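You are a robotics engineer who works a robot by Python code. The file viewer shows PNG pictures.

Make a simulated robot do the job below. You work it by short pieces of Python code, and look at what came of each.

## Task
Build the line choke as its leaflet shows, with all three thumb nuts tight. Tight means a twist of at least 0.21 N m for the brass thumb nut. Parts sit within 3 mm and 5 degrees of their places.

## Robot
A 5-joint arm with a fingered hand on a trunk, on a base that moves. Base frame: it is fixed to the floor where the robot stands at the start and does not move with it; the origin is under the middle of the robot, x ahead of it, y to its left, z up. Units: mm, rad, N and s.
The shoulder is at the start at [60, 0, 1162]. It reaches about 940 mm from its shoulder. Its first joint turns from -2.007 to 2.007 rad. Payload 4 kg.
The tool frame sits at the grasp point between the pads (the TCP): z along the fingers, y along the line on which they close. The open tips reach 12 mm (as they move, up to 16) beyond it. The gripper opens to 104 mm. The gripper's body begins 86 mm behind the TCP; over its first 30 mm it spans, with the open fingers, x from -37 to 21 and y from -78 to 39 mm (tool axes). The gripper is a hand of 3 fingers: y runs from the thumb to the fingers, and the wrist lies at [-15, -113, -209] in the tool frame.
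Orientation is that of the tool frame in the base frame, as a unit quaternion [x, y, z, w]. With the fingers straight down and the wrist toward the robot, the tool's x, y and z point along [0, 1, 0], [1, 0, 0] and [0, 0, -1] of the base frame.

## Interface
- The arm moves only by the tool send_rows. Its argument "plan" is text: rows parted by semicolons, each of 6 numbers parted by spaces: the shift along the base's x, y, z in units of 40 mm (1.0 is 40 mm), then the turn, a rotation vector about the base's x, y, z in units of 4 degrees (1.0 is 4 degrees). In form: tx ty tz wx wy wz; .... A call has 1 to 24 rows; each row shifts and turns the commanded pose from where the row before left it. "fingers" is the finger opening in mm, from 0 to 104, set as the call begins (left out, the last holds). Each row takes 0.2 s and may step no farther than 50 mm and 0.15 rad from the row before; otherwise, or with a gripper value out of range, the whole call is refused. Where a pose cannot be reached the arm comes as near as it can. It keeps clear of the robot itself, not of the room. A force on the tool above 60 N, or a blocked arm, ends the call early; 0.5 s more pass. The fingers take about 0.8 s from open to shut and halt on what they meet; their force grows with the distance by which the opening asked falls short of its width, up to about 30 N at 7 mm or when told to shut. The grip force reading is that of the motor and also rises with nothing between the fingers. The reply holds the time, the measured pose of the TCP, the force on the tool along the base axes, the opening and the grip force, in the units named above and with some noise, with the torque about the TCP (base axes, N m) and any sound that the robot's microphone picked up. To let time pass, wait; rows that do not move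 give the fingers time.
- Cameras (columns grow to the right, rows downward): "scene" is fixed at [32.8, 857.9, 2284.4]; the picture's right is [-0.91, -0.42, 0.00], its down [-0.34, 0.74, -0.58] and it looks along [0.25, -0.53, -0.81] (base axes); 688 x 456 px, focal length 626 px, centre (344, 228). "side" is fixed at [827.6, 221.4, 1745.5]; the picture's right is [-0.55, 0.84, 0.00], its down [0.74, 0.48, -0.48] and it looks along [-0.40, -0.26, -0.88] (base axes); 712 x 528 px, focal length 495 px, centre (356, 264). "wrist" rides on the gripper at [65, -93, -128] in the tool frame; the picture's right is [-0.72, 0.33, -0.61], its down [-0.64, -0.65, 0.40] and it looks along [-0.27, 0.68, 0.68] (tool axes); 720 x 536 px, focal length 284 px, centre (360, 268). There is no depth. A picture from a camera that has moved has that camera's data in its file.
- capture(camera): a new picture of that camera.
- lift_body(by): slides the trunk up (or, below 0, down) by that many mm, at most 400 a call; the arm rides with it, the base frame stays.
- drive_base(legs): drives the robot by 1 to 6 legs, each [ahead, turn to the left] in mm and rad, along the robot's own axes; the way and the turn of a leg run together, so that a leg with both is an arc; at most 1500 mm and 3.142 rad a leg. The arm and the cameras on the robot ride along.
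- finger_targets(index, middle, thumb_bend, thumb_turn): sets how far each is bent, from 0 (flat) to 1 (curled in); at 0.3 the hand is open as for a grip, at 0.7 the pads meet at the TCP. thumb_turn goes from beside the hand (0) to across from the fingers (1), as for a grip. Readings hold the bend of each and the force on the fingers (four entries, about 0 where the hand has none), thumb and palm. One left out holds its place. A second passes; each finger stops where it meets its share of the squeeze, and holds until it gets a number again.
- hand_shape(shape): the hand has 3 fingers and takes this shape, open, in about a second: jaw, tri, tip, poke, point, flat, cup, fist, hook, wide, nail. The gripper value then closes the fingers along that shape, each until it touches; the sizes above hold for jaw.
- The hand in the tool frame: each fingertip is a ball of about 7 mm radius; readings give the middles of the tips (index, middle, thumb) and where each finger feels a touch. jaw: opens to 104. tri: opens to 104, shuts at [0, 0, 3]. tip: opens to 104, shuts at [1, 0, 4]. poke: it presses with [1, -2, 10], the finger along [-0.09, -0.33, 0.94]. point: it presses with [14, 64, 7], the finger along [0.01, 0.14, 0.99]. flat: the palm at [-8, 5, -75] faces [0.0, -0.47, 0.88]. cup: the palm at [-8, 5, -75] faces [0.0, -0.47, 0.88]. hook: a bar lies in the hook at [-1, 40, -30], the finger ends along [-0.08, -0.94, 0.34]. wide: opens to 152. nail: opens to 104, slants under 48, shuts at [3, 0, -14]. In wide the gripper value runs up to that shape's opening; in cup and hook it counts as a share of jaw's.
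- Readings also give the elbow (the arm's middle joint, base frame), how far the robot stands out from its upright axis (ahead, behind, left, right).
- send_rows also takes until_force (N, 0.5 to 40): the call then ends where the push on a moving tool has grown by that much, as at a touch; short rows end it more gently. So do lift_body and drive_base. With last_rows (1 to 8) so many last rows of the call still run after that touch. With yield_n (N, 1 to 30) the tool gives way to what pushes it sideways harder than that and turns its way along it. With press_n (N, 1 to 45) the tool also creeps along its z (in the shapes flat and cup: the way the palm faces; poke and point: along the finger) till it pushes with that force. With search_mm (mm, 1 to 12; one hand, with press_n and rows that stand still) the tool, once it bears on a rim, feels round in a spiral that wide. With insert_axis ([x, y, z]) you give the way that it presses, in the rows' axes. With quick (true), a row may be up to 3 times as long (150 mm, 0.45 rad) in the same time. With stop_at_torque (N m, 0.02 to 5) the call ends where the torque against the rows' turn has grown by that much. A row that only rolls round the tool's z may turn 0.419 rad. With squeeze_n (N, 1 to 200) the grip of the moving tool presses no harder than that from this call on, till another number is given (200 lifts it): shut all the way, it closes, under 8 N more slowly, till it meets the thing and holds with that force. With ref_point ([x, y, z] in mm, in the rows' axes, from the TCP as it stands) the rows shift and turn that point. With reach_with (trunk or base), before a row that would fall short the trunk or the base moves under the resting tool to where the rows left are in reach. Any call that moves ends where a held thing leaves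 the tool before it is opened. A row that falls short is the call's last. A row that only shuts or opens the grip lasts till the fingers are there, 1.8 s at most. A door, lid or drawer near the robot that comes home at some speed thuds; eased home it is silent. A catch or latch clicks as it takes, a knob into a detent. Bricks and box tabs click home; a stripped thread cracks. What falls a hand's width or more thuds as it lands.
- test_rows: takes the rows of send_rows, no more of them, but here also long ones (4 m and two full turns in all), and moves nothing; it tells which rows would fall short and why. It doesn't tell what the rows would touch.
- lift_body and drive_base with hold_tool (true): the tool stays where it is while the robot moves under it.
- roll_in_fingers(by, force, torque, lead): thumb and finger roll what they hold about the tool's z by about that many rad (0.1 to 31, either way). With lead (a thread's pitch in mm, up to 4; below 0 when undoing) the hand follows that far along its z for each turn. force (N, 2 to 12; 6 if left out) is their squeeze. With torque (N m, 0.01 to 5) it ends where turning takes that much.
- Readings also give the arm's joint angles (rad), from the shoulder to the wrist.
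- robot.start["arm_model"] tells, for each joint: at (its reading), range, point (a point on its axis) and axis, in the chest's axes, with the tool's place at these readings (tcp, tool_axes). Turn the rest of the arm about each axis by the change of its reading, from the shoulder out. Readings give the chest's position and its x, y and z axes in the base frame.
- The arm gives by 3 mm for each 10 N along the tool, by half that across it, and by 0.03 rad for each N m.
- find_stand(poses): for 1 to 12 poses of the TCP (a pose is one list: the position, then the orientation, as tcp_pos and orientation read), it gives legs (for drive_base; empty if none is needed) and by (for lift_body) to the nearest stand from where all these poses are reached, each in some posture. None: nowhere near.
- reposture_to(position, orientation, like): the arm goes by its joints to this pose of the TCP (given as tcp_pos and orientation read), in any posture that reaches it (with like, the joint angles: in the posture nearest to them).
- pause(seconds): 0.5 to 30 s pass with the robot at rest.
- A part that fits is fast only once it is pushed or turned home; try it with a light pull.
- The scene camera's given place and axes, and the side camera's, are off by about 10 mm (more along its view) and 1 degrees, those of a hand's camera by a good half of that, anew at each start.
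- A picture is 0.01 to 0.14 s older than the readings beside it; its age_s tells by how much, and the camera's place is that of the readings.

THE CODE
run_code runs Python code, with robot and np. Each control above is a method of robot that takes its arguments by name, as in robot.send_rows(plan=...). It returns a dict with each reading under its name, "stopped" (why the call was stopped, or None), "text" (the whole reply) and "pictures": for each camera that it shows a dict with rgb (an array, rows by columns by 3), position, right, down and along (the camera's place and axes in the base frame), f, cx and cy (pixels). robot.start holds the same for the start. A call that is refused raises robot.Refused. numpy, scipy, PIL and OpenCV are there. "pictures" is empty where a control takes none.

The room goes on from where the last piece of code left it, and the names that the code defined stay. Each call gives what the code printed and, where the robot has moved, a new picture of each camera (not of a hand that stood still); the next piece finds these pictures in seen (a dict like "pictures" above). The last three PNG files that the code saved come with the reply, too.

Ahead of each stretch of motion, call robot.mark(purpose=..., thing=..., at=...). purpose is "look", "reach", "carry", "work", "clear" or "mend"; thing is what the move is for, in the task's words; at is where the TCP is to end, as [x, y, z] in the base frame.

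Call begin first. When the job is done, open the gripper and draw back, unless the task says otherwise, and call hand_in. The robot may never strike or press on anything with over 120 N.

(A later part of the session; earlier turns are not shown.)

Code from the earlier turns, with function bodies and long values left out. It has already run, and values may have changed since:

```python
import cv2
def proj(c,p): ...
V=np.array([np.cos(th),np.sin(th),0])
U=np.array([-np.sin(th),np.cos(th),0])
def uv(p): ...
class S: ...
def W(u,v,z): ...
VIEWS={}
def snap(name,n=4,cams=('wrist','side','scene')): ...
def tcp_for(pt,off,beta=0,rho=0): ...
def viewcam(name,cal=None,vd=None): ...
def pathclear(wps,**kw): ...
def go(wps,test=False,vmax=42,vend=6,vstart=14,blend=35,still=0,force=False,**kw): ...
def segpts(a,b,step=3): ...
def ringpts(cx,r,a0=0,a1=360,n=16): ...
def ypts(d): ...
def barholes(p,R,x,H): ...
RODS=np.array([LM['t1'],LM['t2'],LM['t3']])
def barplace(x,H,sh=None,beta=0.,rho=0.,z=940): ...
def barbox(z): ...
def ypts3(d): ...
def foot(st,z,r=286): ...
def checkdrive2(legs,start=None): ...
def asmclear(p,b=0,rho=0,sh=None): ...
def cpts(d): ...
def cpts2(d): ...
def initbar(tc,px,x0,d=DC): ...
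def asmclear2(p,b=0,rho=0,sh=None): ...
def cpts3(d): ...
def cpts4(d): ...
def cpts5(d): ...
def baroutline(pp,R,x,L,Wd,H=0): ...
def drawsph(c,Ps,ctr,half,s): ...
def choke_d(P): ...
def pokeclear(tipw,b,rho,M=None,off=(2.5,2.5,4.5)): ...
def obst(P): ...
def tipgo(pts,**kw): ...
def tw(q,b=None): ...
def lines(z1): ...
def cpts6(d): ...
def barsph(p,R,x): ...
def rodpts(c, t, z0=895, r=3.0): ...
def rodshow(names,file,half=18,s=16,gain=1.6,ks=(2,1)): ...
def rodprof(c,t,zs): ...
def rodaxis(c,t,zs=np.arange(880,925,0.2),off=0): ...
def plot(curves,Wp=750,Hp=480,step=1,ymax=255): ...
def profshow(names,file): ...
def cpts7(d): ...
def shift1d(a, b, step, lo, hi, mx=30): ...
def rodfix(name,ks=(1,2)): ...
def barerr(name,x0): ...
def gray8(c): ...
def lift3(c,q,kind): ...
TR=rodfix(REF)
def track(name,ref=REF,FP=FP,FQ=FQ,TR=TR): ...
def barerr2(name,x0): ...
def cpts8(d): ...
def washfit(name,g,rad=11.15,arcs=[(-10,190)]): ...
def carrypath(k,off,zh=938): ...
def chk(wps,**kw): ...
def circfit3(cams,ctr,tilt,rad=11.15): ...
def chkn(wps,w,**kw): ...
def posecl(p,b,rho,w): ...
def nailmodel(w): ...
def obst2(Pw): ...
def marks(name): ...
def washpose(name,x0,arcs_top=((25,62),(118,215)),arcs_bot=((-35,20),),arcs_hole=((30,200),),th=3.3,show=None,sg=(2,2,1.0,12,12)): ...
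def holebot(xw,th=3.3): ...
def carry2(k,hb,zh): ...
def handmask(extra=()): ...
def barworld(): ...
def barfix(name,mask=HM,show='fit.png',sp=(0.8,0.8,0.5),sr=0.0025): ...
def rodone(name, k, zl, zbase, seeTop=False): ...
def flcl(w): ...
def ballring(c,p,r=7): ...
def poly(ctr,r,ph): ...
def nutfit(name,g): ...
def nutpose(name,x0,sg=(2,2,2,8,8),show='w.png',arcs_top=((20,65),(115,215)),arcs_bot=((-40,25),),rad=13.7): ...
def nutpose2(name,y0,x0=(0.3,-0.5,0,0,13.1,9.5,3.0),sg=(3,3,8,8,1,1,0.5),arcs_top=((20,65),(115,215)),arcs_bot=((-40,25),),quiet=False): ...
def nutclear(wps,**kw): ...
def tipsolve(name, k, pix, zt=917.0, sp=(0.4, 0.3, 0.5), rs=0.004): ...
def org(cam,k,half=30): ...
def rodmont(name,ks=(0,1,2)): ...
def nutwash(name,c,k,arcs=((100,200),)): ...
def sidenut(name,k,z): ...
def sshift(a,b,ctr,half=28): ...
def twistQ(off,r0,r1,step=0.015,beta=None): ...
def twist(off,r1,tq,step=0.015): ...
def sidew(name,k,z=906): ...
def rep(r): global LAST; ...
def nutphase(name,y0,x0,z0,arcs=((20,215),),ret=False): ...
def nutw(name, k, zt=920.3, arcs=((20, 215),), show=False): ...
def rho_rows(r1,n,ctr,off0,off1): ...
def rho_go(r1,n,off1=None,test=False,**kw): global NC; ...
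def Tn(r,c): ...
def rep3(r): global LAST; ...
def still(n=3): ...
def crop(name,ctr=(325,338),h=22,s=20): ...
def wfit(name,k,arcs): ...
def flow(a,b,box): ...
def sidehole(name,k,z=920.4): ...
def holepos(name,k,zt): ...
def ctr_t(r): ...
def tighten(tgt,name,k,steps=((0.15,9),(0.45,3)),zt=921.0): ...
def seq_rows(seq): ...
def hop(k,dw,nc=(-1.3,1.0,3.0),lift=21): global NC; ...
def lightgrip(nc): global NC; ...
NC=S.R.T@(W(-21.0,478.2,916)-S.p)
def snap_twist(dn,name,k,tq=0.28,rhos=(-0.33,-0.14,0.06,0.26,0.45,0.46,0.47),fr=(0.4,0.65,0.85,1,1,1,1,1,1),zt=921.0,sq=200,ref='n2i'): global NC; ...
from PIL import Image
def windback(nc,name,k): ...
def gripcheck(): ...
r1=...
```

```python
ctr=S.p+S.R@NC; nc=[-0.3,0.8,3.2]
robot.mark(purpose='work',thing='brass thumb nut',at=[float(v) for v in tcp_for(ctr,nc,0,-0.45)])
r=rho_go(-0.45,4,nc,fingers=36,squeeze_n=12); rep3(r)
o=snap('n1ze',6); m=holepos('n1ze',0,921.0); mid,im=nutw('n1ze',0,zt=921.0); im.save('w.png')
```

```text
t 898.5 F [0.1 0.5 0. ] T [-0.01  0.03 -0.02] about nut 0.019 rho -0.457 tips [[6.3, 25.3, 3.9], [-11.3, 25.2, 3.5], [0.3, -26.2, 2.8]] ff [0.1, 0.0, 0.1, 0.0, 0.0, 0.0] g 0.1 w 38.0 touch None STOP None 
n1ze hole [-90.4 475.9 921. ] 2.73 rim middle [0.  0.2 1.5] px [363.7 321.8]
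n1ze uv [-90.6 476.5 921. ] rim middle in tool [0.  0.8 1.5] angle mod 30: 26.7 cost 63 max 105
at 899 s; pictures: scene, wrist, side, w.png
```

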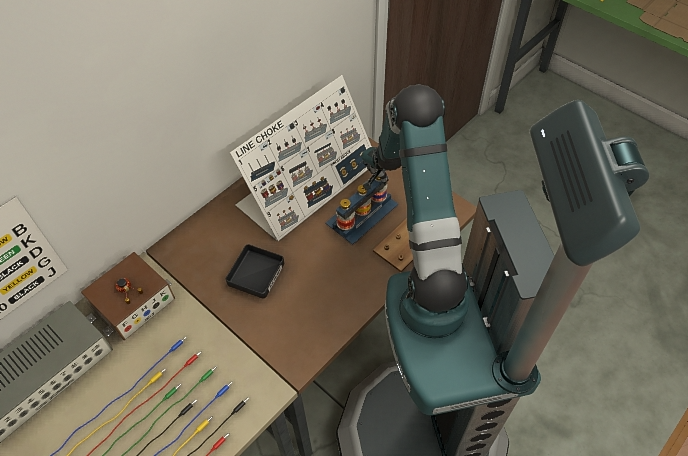

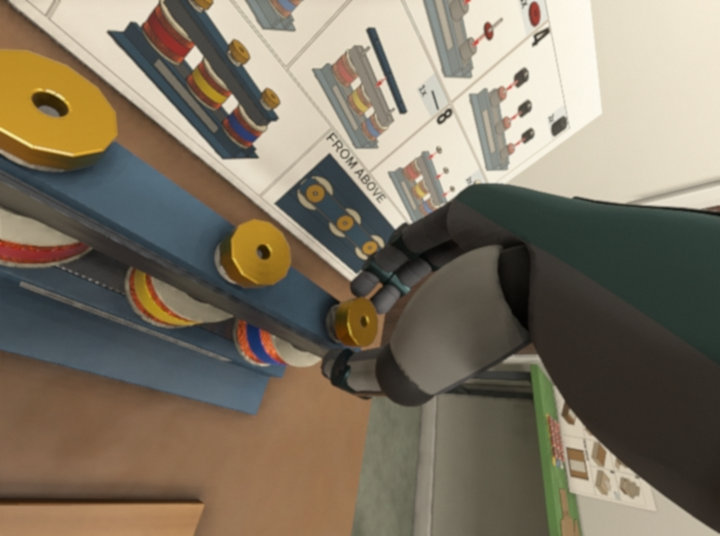

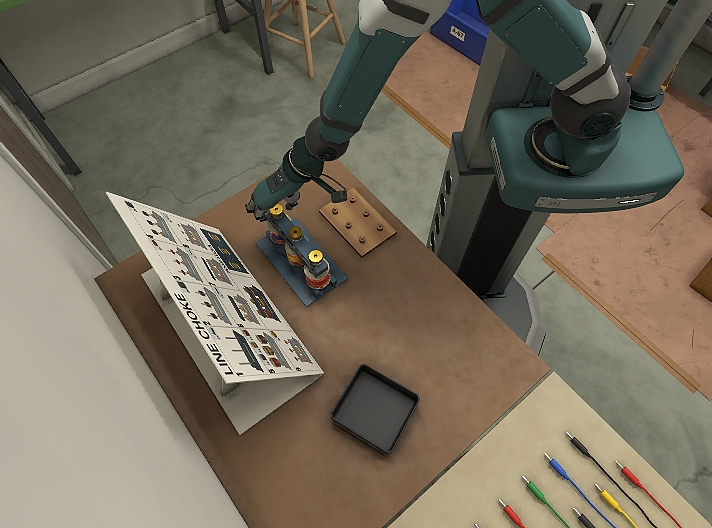

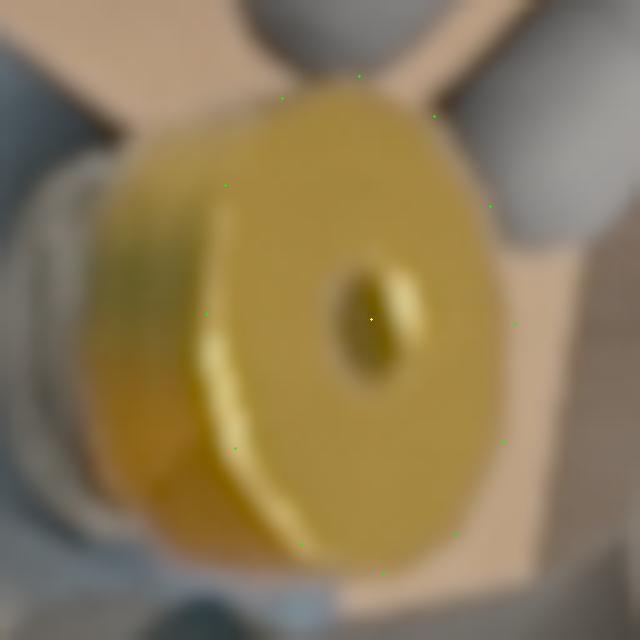

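```python
if gripcheck():
    r1,m=snap_twist([2.0,0.5,1.0],'n1zf',0,tq=0.25,sq=28,ref='n1zd')
    print(r1['text'])
```

```text
t 900.0 F [-0.   1.2 -0. ] T [-0.01  0.02  0.02] about nut -0.021 rho -0.452 tips [[6.6, 18.1, 3.7], [-10.6, 15.7, 3.9], [-0.5, -17.7, 2.9]] ff [7.5, 2.9, 0.0, 0.1, 9.3, 0.1] g 12.0 w 20.5 touch [[5.2, 13.7, 5.4], [-9.1, 12.4, 3.3], [0.2, -12.3, 1.9]] STOP None 
centre [-0.9  1.4  3. ]
t 902.3 F [-8.5  8.1 -3.7] T [-0.03 -0.05 -0.01] about nut 0.033 rho 0.468 tips [[5.1, 16.0, 3.9], [-12.0, 8.4, 2.3], [-5.6, -3.3, -1.3]] ff [9.4, 0.1, 0.0, 0.0, 12.2, 0.0] g 5.9 w 11.0 touch [[6.0, 12.1, 4.8], None, [-2.1, -2.7, -0.6]] STOP None 
   centre [-3.   1.5  3. ] TORQUE -0.004 []
t 904.2 F [-1.4  0.1  0.3] T [-0.01  0.02 -0.02] about nut 0.022 rho 0.468 tips [[5.6, 26.9, 4.3], [-11.1, 27.0, 3.8], [0.1, -28.3, 2.8]] ff [0.0, 0.0, 0.0, 0.1, 0.1, 0.1] g 0.1 w 41.2 touch None STOP None 
cmd offset [-0.24 -0.28 -0.32]
n1zf uv [-90.  482.3 921. ] rim middle in tool [9.4 1.1 6. ] angle mod 30: 29.3 cost 139 max 149
n1zf hole [-89.5 482.3 921. ] 3.15 rim middle [9.6 0.6 6.1] px [343.1 310.5]
NC [2.1 1.  4. ] choke (array([-1.96,  0.87], dtype=float32), 0.751) (array([ 0.29, -0.19], dtype=float32), 0.922)
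time_s: 902.3
tcp_pos: [418.4, -238.4, 919.1]
orientation: [0.987, 0.079, 0.138, -0.03]
ft_force: [-7.7, -9.5, 0.9]
ft_torque: [-0.04, 0.04, 0.0]
width: 11.0
gripper_force: 5.9
shape: jaw
bend: [0.63, 0.7, 0.67, 1.0]
finger forces: [9.4, 0.1, 0.0, 0.0, 12.2, 0.0]
fingertips: [[5.1, 16.0, 3.9], [-12.0, 8.4, 2.3], [-5.6, -3.3, -1.3]]
touch: [[6.0, 12.1, 4.8], -, [-2.1, -2.7, -0.6]]
joint angles: [1.67, 0.689, 0.0, 2.094, 0.0, -0.302, 0.468]
elbow: [248.6, -7.9, 1441.0]
joints allow a turn about the tool's z of: [0.0, 0.0]
trunk travel left (down, up): [-714.0, 276.0]
robot x, y, heading: [77.2, 170.2, 0.628]
stands out: [286.0, 286.0, 326.0, 571.0]
chest position: [75.9, 165.8, 1201.1]
chest axes: [[0.8073, 0.5901, 0.0013], [-0.5901, 0.8073, 0.0003], [-0.0008, -0.001, 1.0]]
stops so far: 1
at 904 s; pictures: scene, wrist, side, w.png
```

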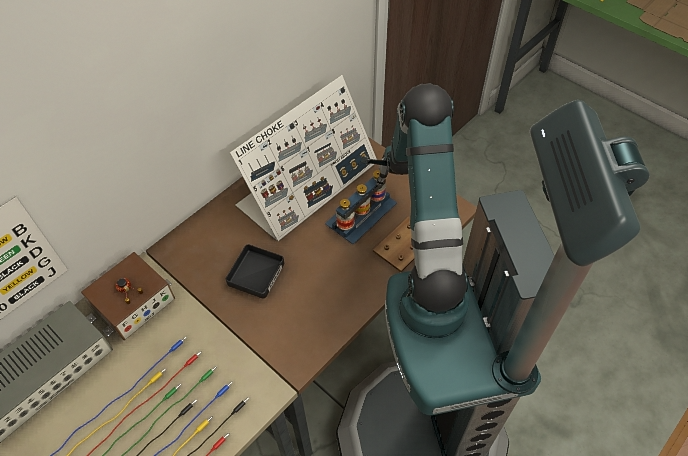

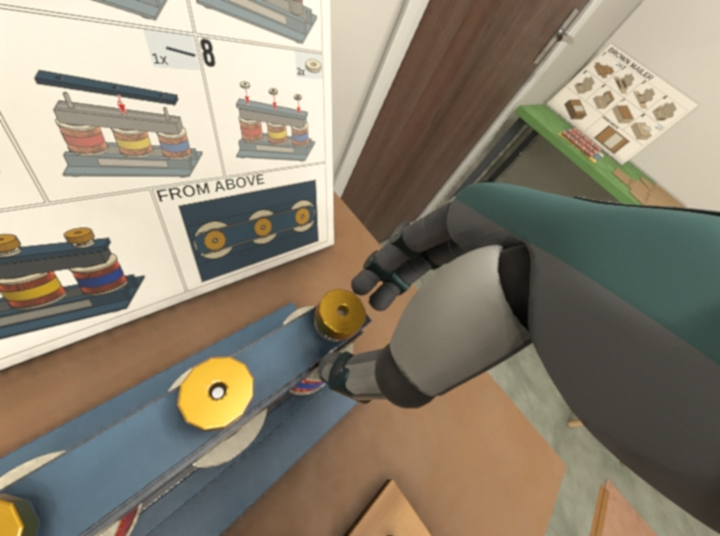

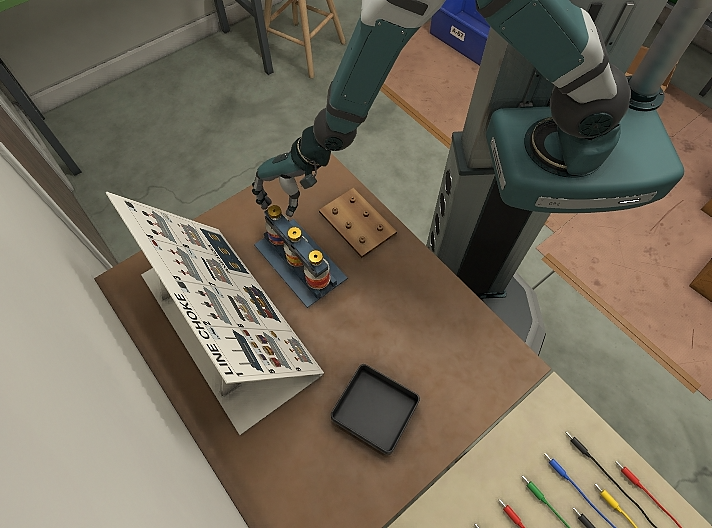

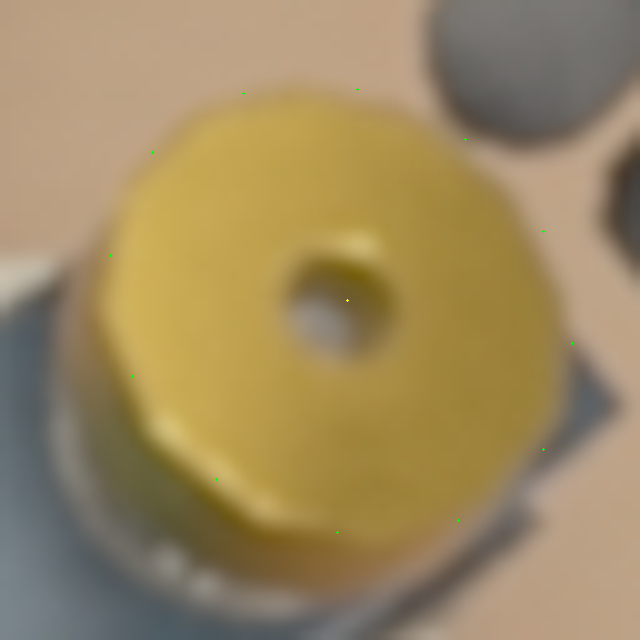

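```python
TRold=TR.copy()
TR[0][:2]=W(-89.8,482.2,0)[:2]; TR[1][:2]=W(-20.3,480.3,0)[:2]; TR[2][:2]=W(49.6,478.5,0)[:2]
for k in (0,1): holepos('n1zf',k,921.0); holepos('n1zb',k,921.0)
for k in (1,2): print(sidehole('n1zf',k)[0],sidehole('n1zb',k)[0])
for nm in ('n1y','n1zb','n1zf'):
    for k in (0,1):
        mid,im=nutw(nm,k,zt=921.0,arcs=((20,215),) if k==0 else ((0,360),))
ims=[]
for nm in ('n1y','n1zb','n1zf'):
    cam,pp,Rr=viewcam(nm); c=np.r_[TR[0][:2] if nm=='n1zf' else TRold[0][:2],921.]
    g=np.arange(-20,20,0.1); X,Y=np.meshgrid(g,g); P=c-X[...,None]*U-Y[...,None]*V
    q=proj(cam,P).astype(np.float32); ims.append(cv2.remap(np.asarray(cam['rgb'],np.float32),q[...,0]-.5,q[...,1]-.5,cv2.INTER_CUBIC))
Image.fromarray(np.clip(np.hstack(ims)*1.3,0,255).astype(np.uint8)).save('w.png')
```

```text
n1zf hole [-89.5 482.3 921. ] 3.15 rim middle [9.6 0.6 6.1] px [343.1 310.5]
n1zb hole [-92.1 477.1 921. ] 3.01 rim middle [2.  1.6 3.9] px [356.1 316.3]
n1zf hole [-19.9 481.3 921. ] 3.45 rim middle [ 39.  -61.5  17.4] px [218.1 391.2]
n1zb hole [-23.7 480.  921. ] 1.16 rim middle [ 34.3 -57.5  16. ] px [235.  387.6]
[-21.23 480.86 920.4 ] [-21.41 478.61 920.4 ]
[ 48.96 480.62 920.4 ] [ 48.82 480.31 920.4 ]
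n1y uv [-91.4 476.9 921. ] rim middle in tool [2.7 2.7 2. ] angle mod 30: 9.8 cost 83 max 114
n1y uv [-21.5 478.1 921. ] rim middle in tool [ 34.5 -58.3  13.9] angle mod 30: 5.3 cost 48 max 192
n1zb uv [-92.7 477.1 921. ] rim middle in tool [1.7 2.1 3.8] angle mod 30: 23.5 cost 156 max 174
n1zb uv [-21.8 478.4 921. ] rim middle in tool [ 33.8 -59.8  16. ] angle mod 30: 5.5 cost 41 max 173
n1zf uv [-90.  482.3 921. ] rim middle in tool [9.4 1.1 6. ] angle mod 30: 29.3 cost 139 max 149
n1zf uv [-19.9 481.5 921. ] rim middle in tool [ 39.2 -61.3  17.4] angle mod 30: 3.3 cost 40 max 199
at 904 s; pictures: w.png
```

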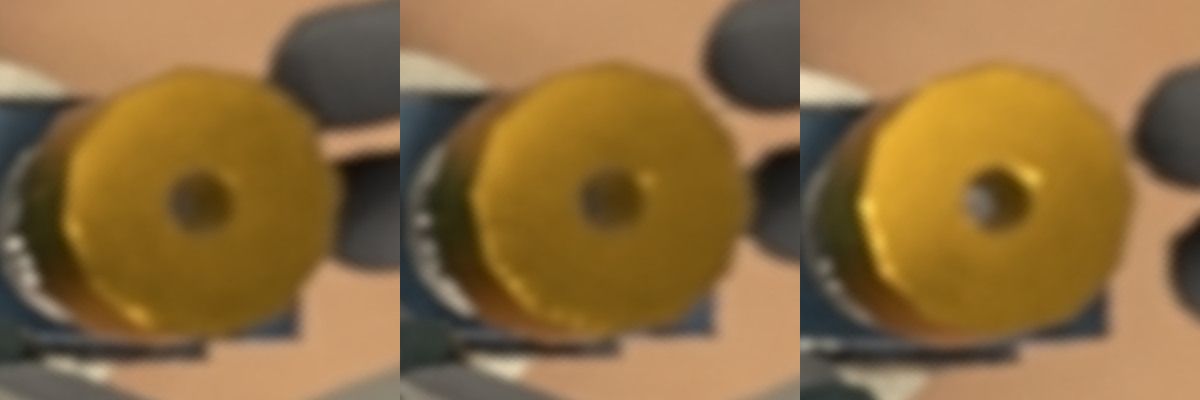

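```python
ctr=S.p+S.R@NC+0.3*U+4.3*V; NC=S.R.T@(ctr-S.p); print(uv(ctr).round(1),NC.round(1))
TR[0][:2]=W(-91.3,481.2,0)[:2]; TR[1][:2]=W(-21.2,480.6,0)[:2]; TR[2][:2]=W(48.8,480.0,0)[:2]
nc=[-1.0,0.6,3.8]
robot.mark(purpose='mend',thing='brass thumb nut',at=[float(v) for v in tcp_for(ctr,nc,0,-0.45)])
r=rho_go(-0.45,7,nc,fingers=40,squeeze_n=12); rep3(r)
o=snap('n1zg',8); m=holepos('n1zg',0,921.0); mid,im=nutw('n1zg',0,zt=921.0); im.save('w.png')
for nm in ('n1x','n1zc','n1ze','n1zg'):
    nutw(nm,1,zt=921.0,arcs=((0,360),))
```

```text
[-90.3 481.1 916. ] [5.9 2.8 5. ]
t 906.0 F [-0.6 -1.3  0.4] T [-0.   -0.01  0.01] about nut -0.007 rho -0.456 tips [[5.6, 26.9, 4.3], [-11.1, 27.0, 3.8], [0.1, -28.3, 2.8]] ff [0.0, 0.1, 0.0, 0.0, 0.1, 0.1] g 0.0 w 41.2 touch None STOP None 
n1zg hole [-91.2 481.4 921. ] 2.7 rim middle [-2.3  0.1  3.7] px [364.2 325.3]
n1zg uv [-91.2 481.9 921. ] rim middle in tool [-2.1  0.6  3.6] angle mod 30: 18.7 cost 47 max 97
n1x uv [-22.1 478.5 921. ] rim middle in tool [ 63.7 -17.3 -13.8] angle mod 30: 5.6 cost 40 max 162
n1zc uv [-22.3 478.7 921. ] rim middle in tool [ 64.3 -17.4 -13. ] angle mod 30: 5.2 cost 39 max 180
n1ze uv [-21.4 478.3 921. ] rim middle in tool [ 64.6 -17.3 -15.6] angle mod 30: 5.2 cost 35 max 174
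n1zg uv [-21.6 481.9 921. ] rim middle in tool [ 62.5 -19.  -13.3] angle mod 30: 3.2 cost 42 max 167
at 906 s; pictures: scene, wrist, side, w.png
```

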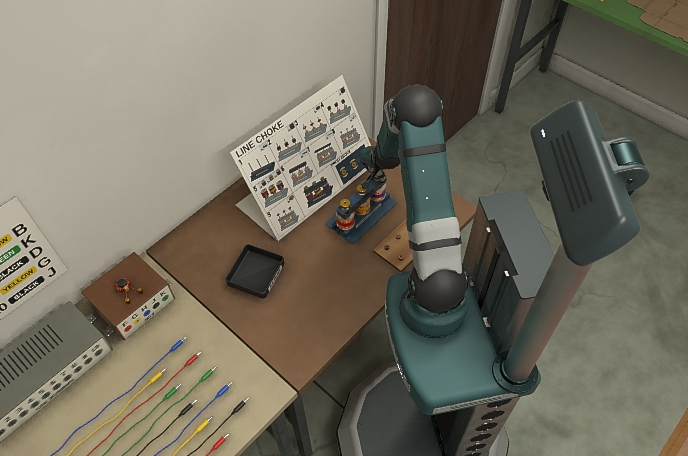

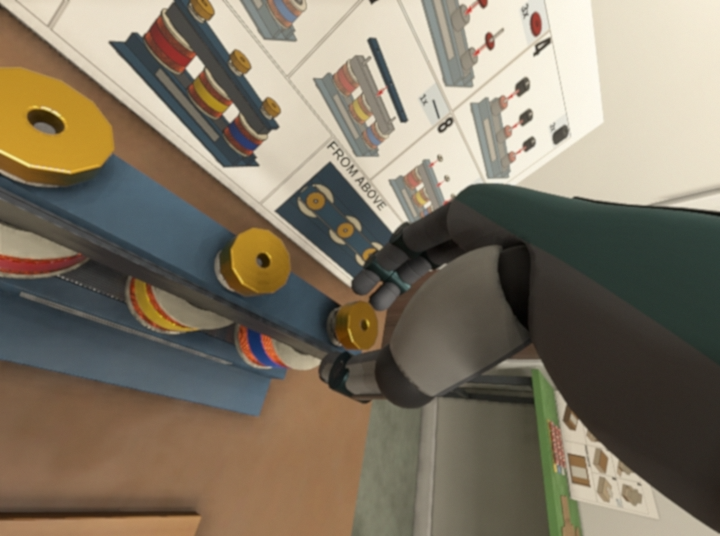

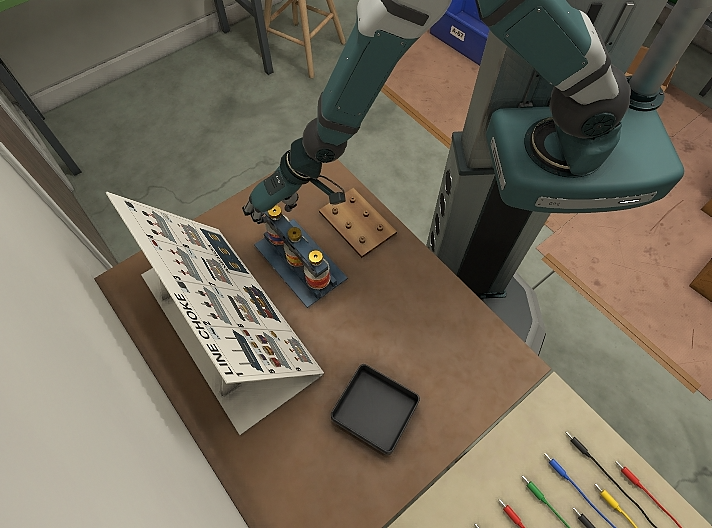

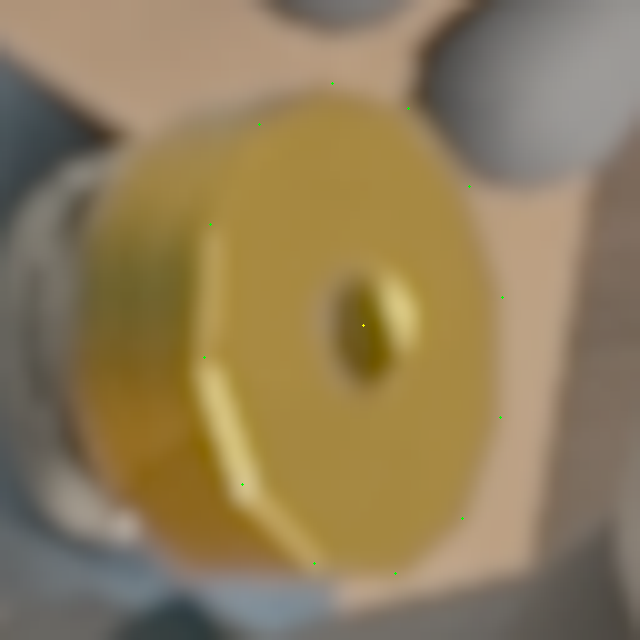

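```python
r,c=lightgrip((-0.3,1.2,3.6)); t=r.get('touch') or []
o=snap('n1zh',3); m=holepos('n1zh',0,921.0)
```

```text
t 906.9 F [ 0.3  2.2 -0.9] T [-0.02  0.02 -0.04] about nut 0.037 rho -0.454 tips [[5.7, 18.3, 3.0], [-10.8, 16.8, 3.5], [0.1, -19.9, 2.8]] ff [5.0, 2.4, 0.0, 0.0, 5.3, 0.0] g 10.0 w 22.1 touch [[2.7, 14.1, 5.3], [-8.8, 12.4, 3.7], [-0.4, -13.5, 2.2]] STOP None 
centre [-1.3  0.7  3. ]
n1zh hole [-90.7 481.  921. ] 2.75 rim middle [-1.   0.1  3.2] px [363.  323.8]
at 907 s; pictures: scene, wrist, side
```

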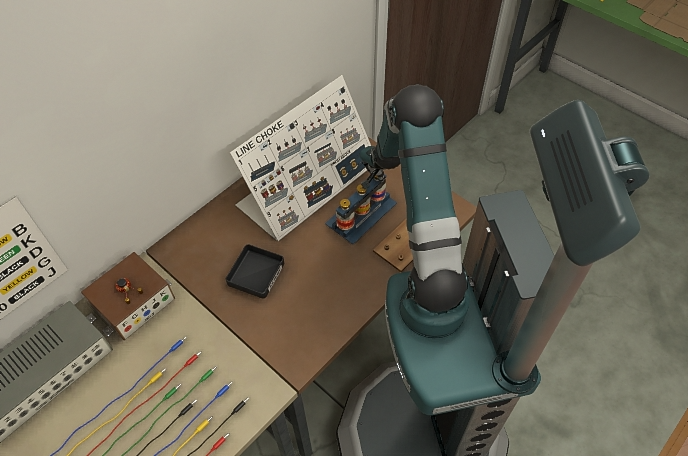

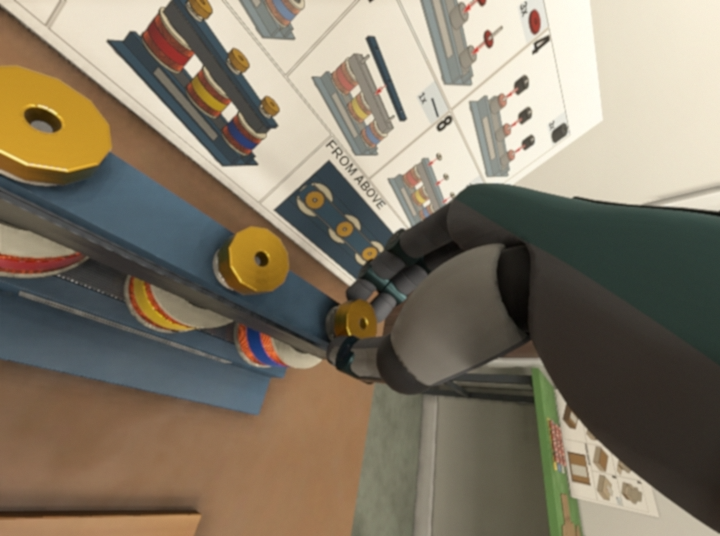

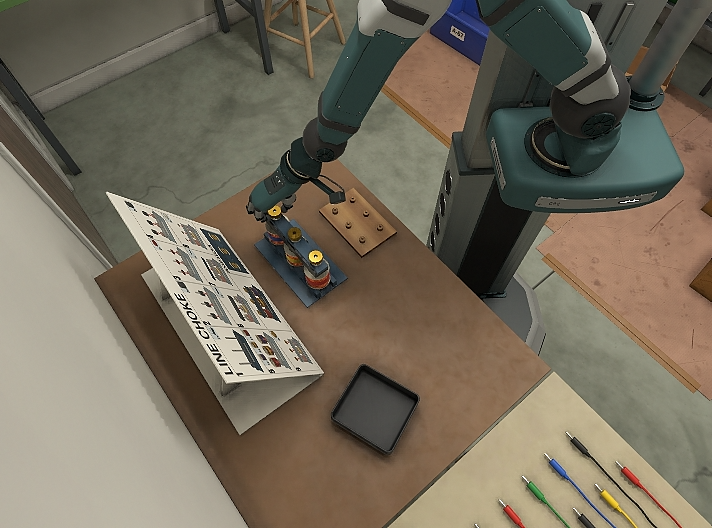

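```python
r1,m=snap_twist([1.5,0.5,0],'n1zi',0,tq=0.22,sq=25,ref='n1zg',rhos=(-0.33,-0.14,0.06,0.26),fr=(0.5,0.85,1,1))
print(r1['ft_torque'],r1['stopped'])
nutw('n1zi',1,zt=921.0,arcs=((0,360),)); nutw('n1zd',1,zt=921.0,arcs=((0,360),));
```

```text
t 908.6 F [ 5.7  4.1 -0.4] T [ 0.   -0.07 -0.26] about nut 0.258 rho 0.253 tips [[7.0, 15.5, 4.7], [-10.8, 16.8, 3.5], [-2.7, -17.4, 1.2]] ff [18.9, 11.2, 0.0, 0.0, 21.9, 0.1] g 24.3 w 19.0 touch [[5.3, 13.3, 3.7], [-8.5, 13.3, 3.8], [-2.5, -13.0, 1.9]] STOP None 
   centre [-1.7  1.1  3. ] TORQUE 0.249 []
t 910.1 F [-0.4  0.6 -0.9] T [-0.01  0.01 -0.  ] about nut 0.002 rho 0.255 tips [[5.7, 28.2, 4.2], [-11.4, 26.8, 4.5], [-0.8, -28.9, 2.9]] ff [0.0, 0.1, 0.0, 0.0, 0.0, 0.0] g 0.1 w 39.4 touch None STOP None 
cmd offset [-0.    0.21  0.12]
n1zi uv [-91.7 480.4 921. ] rim middle in tool [-1.3  1.8  3.1] angle mod 30: 19.1 cost 51 max 101
n1zi hole [-91.3 480.2 921. ] 2.84 rim middle [-1.2  1.4  3.1] px [361.9 319.8]
NC [1.1 1.9 3.7] choke (array([-0.5 , -0.63], dtype=float32), 0.65) (array([-0.01, -0.02], dtype=float32), 0.997)
[-0.06, 0.05, 0.26] None
n1zi uv [-21.4 480.  921. ] rim middle in tool [ 41.5 -53.4  10.3] angle mod 30: 3.6 cost 32 max 187
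n1zd uv [-21.5 478.8 921. ] rim middle in tool [ 48.3 -42.9   5.1] angle mod 30: 5.5 cost 34 max 186
at 910 s; pictures: scene, wrist, side, w.png
```

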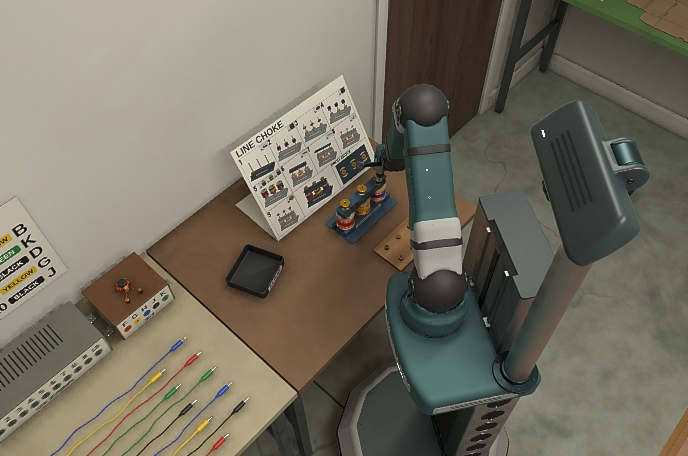

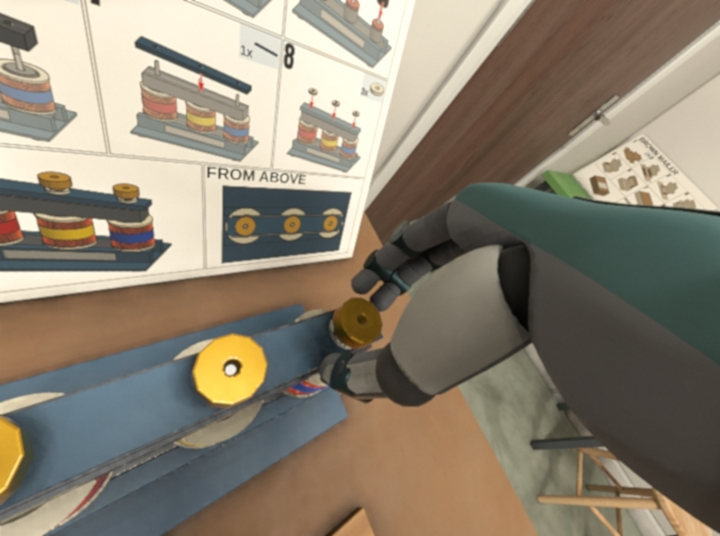

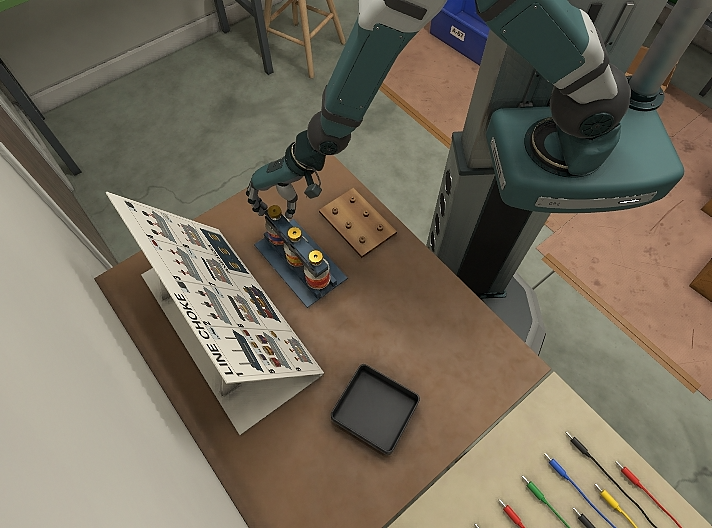

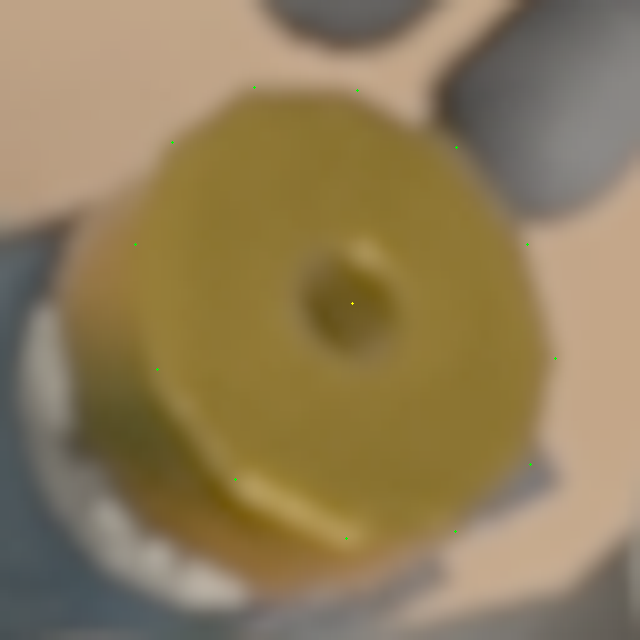

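```python
TRnew=TR.copy(); TR[:]=TRold
for nm in ['n3l','n3m','n3n','n3o','n3p','n3q']:
    try: print('rho',VIEWS[nm]['r']['joint angles'][6],end=' '); nutw(nm,2,zt=921.0)
    except Exception as e: print(nm,e)
for nm in ['n2g','n2h','n2i','n2j','n2k','n2l']:
    try: print('rho',VIEWS[nm]['r']['joint angles'][6],end=' '); nutw(nm,2,zt=921.0,arcs=((0,360),))
    except Exception as e: print(nm,e)
TR[:]=TRnew
```

```text
rho 0.442 n3l uv [ 47.  471.9 921. ] rim middle in tool [-10.5  -7.9   1.6] angle mod 30: 29.6 cost 91 max 118
rho -0.457 n3m uv [ 51.8 472.5 921. ] rim middle in tool [  3.4 -13.3   2.4] angle mod 30: 27.9 cost 103 max 113
rho 0.449 n3n uv [ 49.5 479.3 921. ] rim middle in tool [-7.9 -8.6  2.2] angle mod 30: 26.7 cost 32 max 68
rho -0.461 n3o uv [ 48.4 480.3 921. ] rim middle in tool [-3.5  2.9  3.5] angle mod 30: 21.6 cost 101 max 129
rho -0.463 n3p uv [ 47.9 480.6 921. ] rim middle in tool [-1.5  2.5  2.7] angle mod 30: 28.7 cost 92 max 117
rho 0.26 n3q uv [ 48.7 480.1 921. ] rim middle in tool [-5.7  3.4  0.9] angle mod 30: 3.1 cost 43 max 100
rho -0.452 n2g uv [ 47.3 480.4 921. ] rim middle in tool [ 64.6  -8.6 -14.8] angle mod 30: 1.2 cost 53 max 180
rho -0.452 n2h uv [ 48.3 479.8 921. ] rim middle in tool [ 66.5 -11.9 -15.5] angle mod 30: 1.2 cost 56 max 182
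rho 0.473 n2i uv [ 49. 478. 921.] rim middle in tool [ 31.4 -66.   17.9] angle mod 30: 0.9 cost 70 max 183
rho 0.243 n2j uv [ 48.4 480.1 921. ] rim middle in tool [ 49.2 -45.2   9.9] angle mod 30: 0.9 cost 25 max 185
rho -0.456 n2k uv [ 48.6 479.7 921. ] rim middle in tool [ 65.3 -10.  -15.3] angle mod 30: 1.1 cost 51 max 170
rho 0.464 n2l uv [ 49.4 479.4 921. ] rim middle in tool [ 40.8 -55.9  17.4] angle mod 30: 0.6 cost 34 max 192
at 910 s; pictures: none, as the robot has not moved
```

```python
s0=S.p.copy(); pe=W(-20,360,1010)
wps=[(s0[0],s0[1],s0[2]+45,0,0.2),(*pe,0,0.0)]
print(pathclear(wps,blend=20)); ok=go(wps,test=True,vmax=30,vstart=8,vend=6,blend=20)
if ok:
    robot.mark(purpose='clear',thing='brass thumb nut',at=[float(v) for v in pe])
    r=go(wps,vmax=30,vstart=8,vend=6,blend=20,fingers=60,squeeze_n=200); LAST=r
    o=snap('fin',8)
    Image.fromarray(np.clip(o['wrist']['rgb'],0,255).astype(np.uint8)).resize((1440,1072),Image.BICUBIC).save('a.png')
    Image.fromarray(np.clip(o['side']['rgb'],0,255).astype(np.uint8)).crop((230,170,410,320)).resize((1080,900),Image.BICUBIC).save('b.png')
    Image.fromarray(np.clip(o['scene']['rgb'],0,255).astype(np.uint8)).crop((290,150,430,270)).resize((1050,900),Image.BICUBIC).save('c.png')
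```

```text
min ((119.3, 'fing-gus'), [-90.0, 479.0, 924.0], 420) D 283 420
119.3
9 rows ok
t 912.3 tcp [337.7, -130.4, 1010.2] cmd [ 336.  -130.9 1010. ] F [0.1, 1.3, 0.2] T [-0.02, 0.0, 0.0] w 60.9 g 0.0 [0.0, 0.1, 0.1, 0.0, 0.1, 0.0]
   > stops so far: 1
at 912 s; pictures: scene, wrist, side, a.png, b.png, c.png
```

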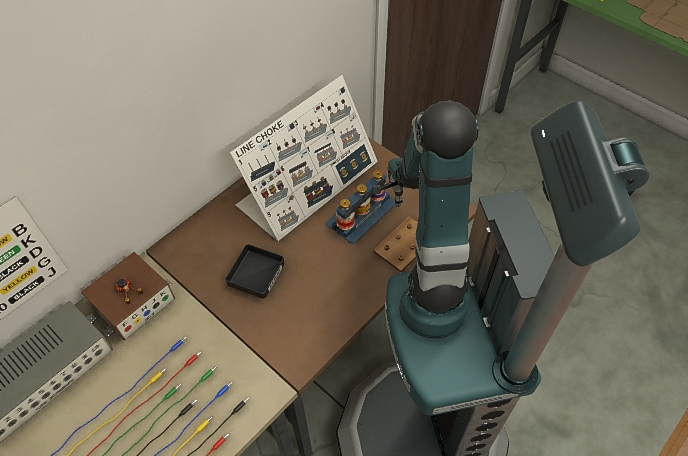

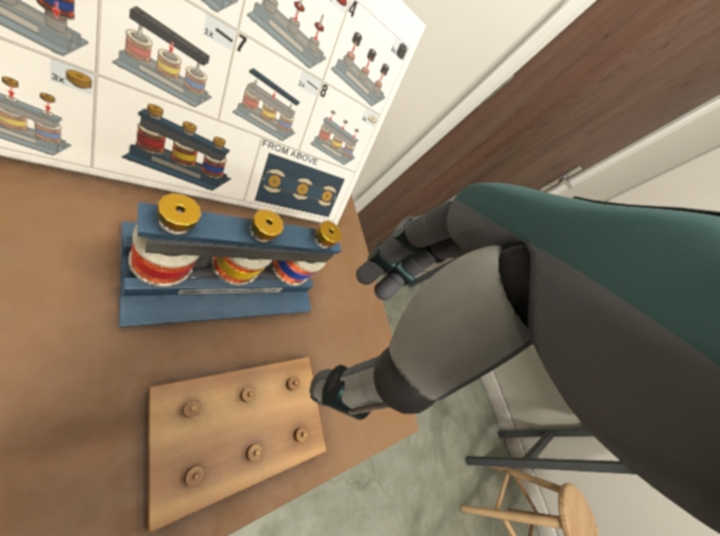

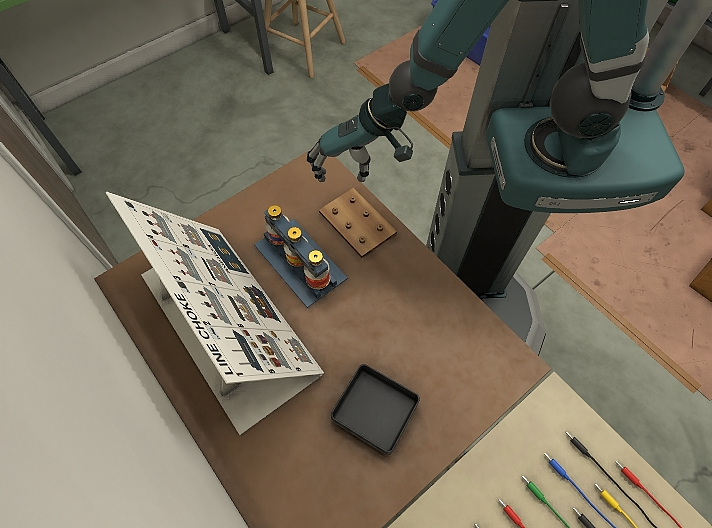

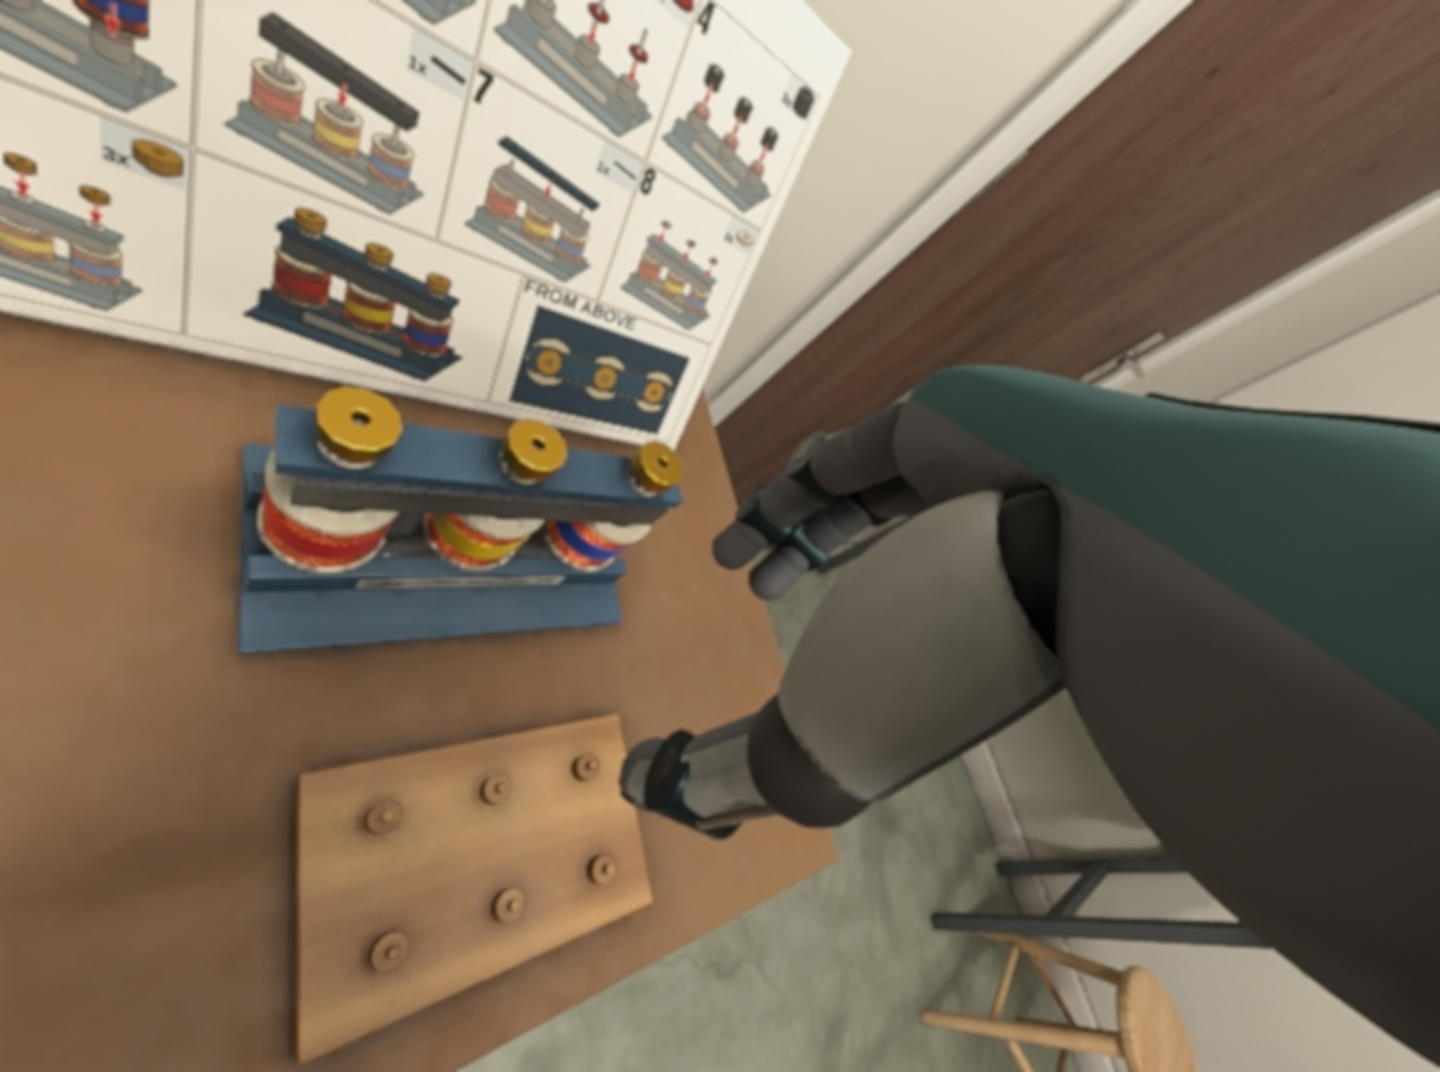

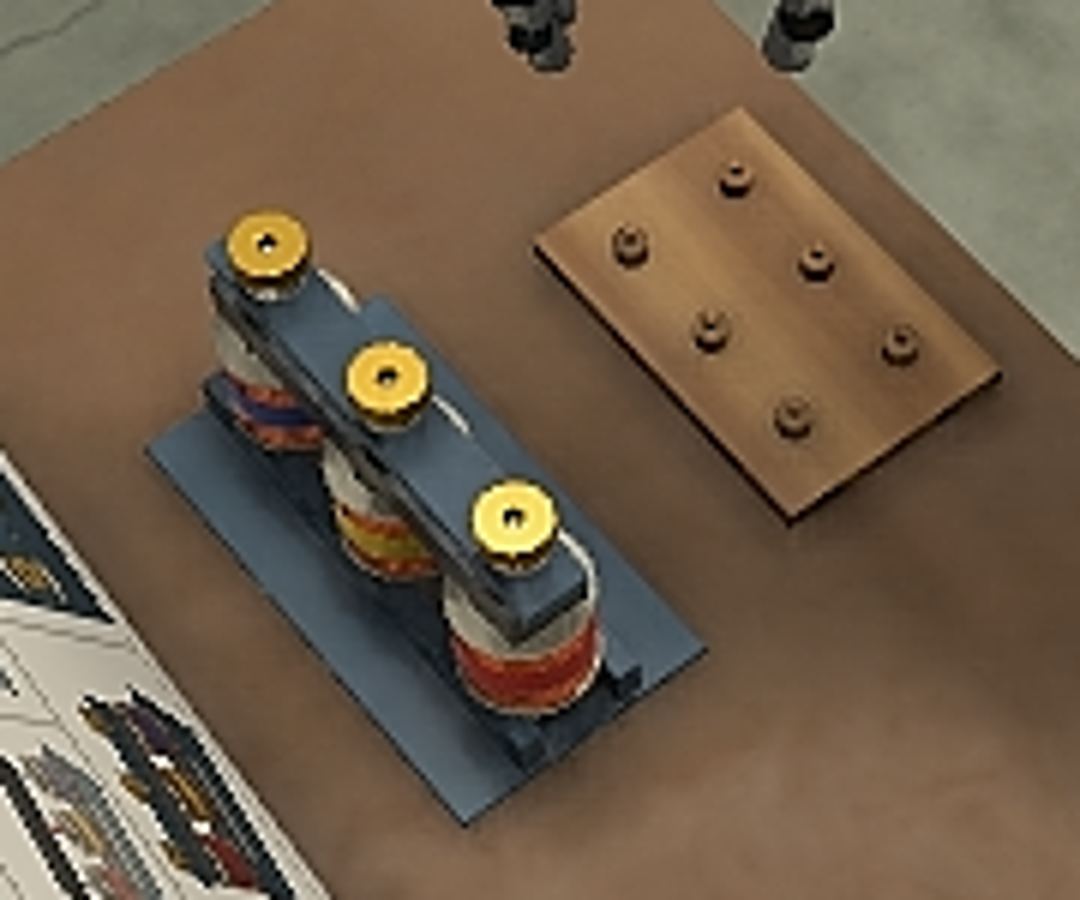

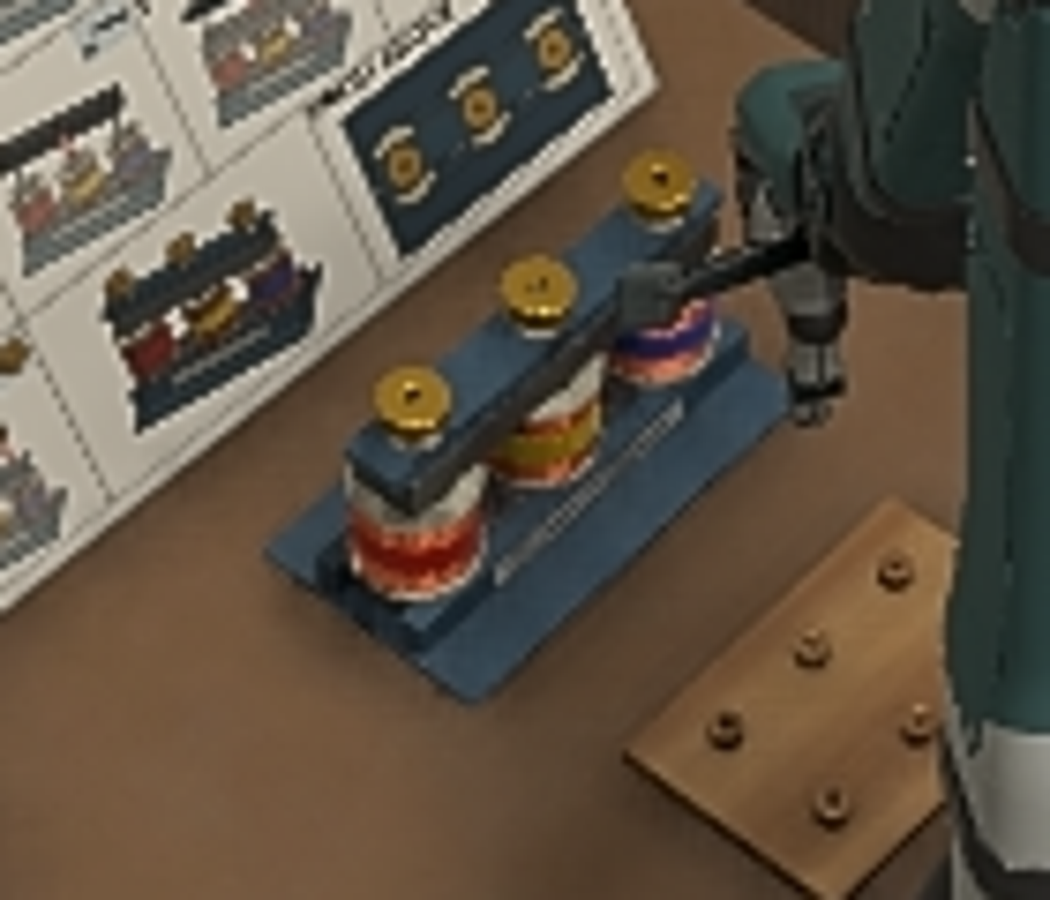

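```python
p0=robot.start['pictures']
A=np.asarray(p0['side']['rgb']).astype(np.uint8)[120:480,80:580]; B=np.clip(VIEWS['fin']['side']['rgb'],0,255).astype(np.uint8)[120:480,80:580]
Image.fromarray(np.vstack([A,B])).resize((1000,1440),Image.BICUBIC).save('a.png')
# nut tops: wrist ray against side ray
cam,pp,Rr=viewcam('fin')
for k in range(3):
    for z in (921.0,):
        try: holepos('fin',k,z); print('   side',sidehole('fin',k)[0])
        except Exception as e: print(k,e)
print([uv(t).round(1) for t in RODS])
im=Image.fromarray(np.clip(VIEWS['fin']['wrist']['rgb'],0,255).astype(np.uint8)).crop((105,170,355,335)).resize((1250,825),Image.BICUBIC); im.save('b.png')
```

```text
fin hole [-77.1 468.6 921. ] 2.84 rim middle [ 28.9 118.3  94.4] px [323.  239.3]
   side [-90.78 481.89 920.4 ]
fin hole [-20.9 479.5 921. ] 2.47 rim middle [77.9 88.8 94.3] px [269.3 222.2]
   side [-21.2  480.92 920.4 ]
fin hole [ 48.8 478.9 921. ] 2.8 rim middle [129.4  41.8  94. ] px [180.4 209.3]
   side [ 49.02 480.62 920.4 ]
[array([-91. , 477. , 915.9]), array([-21.2, 477.8, 915.9]), array([ 48.7, 478.4, 915.9])]
at 912 s; pictures: a.png, b.png
```

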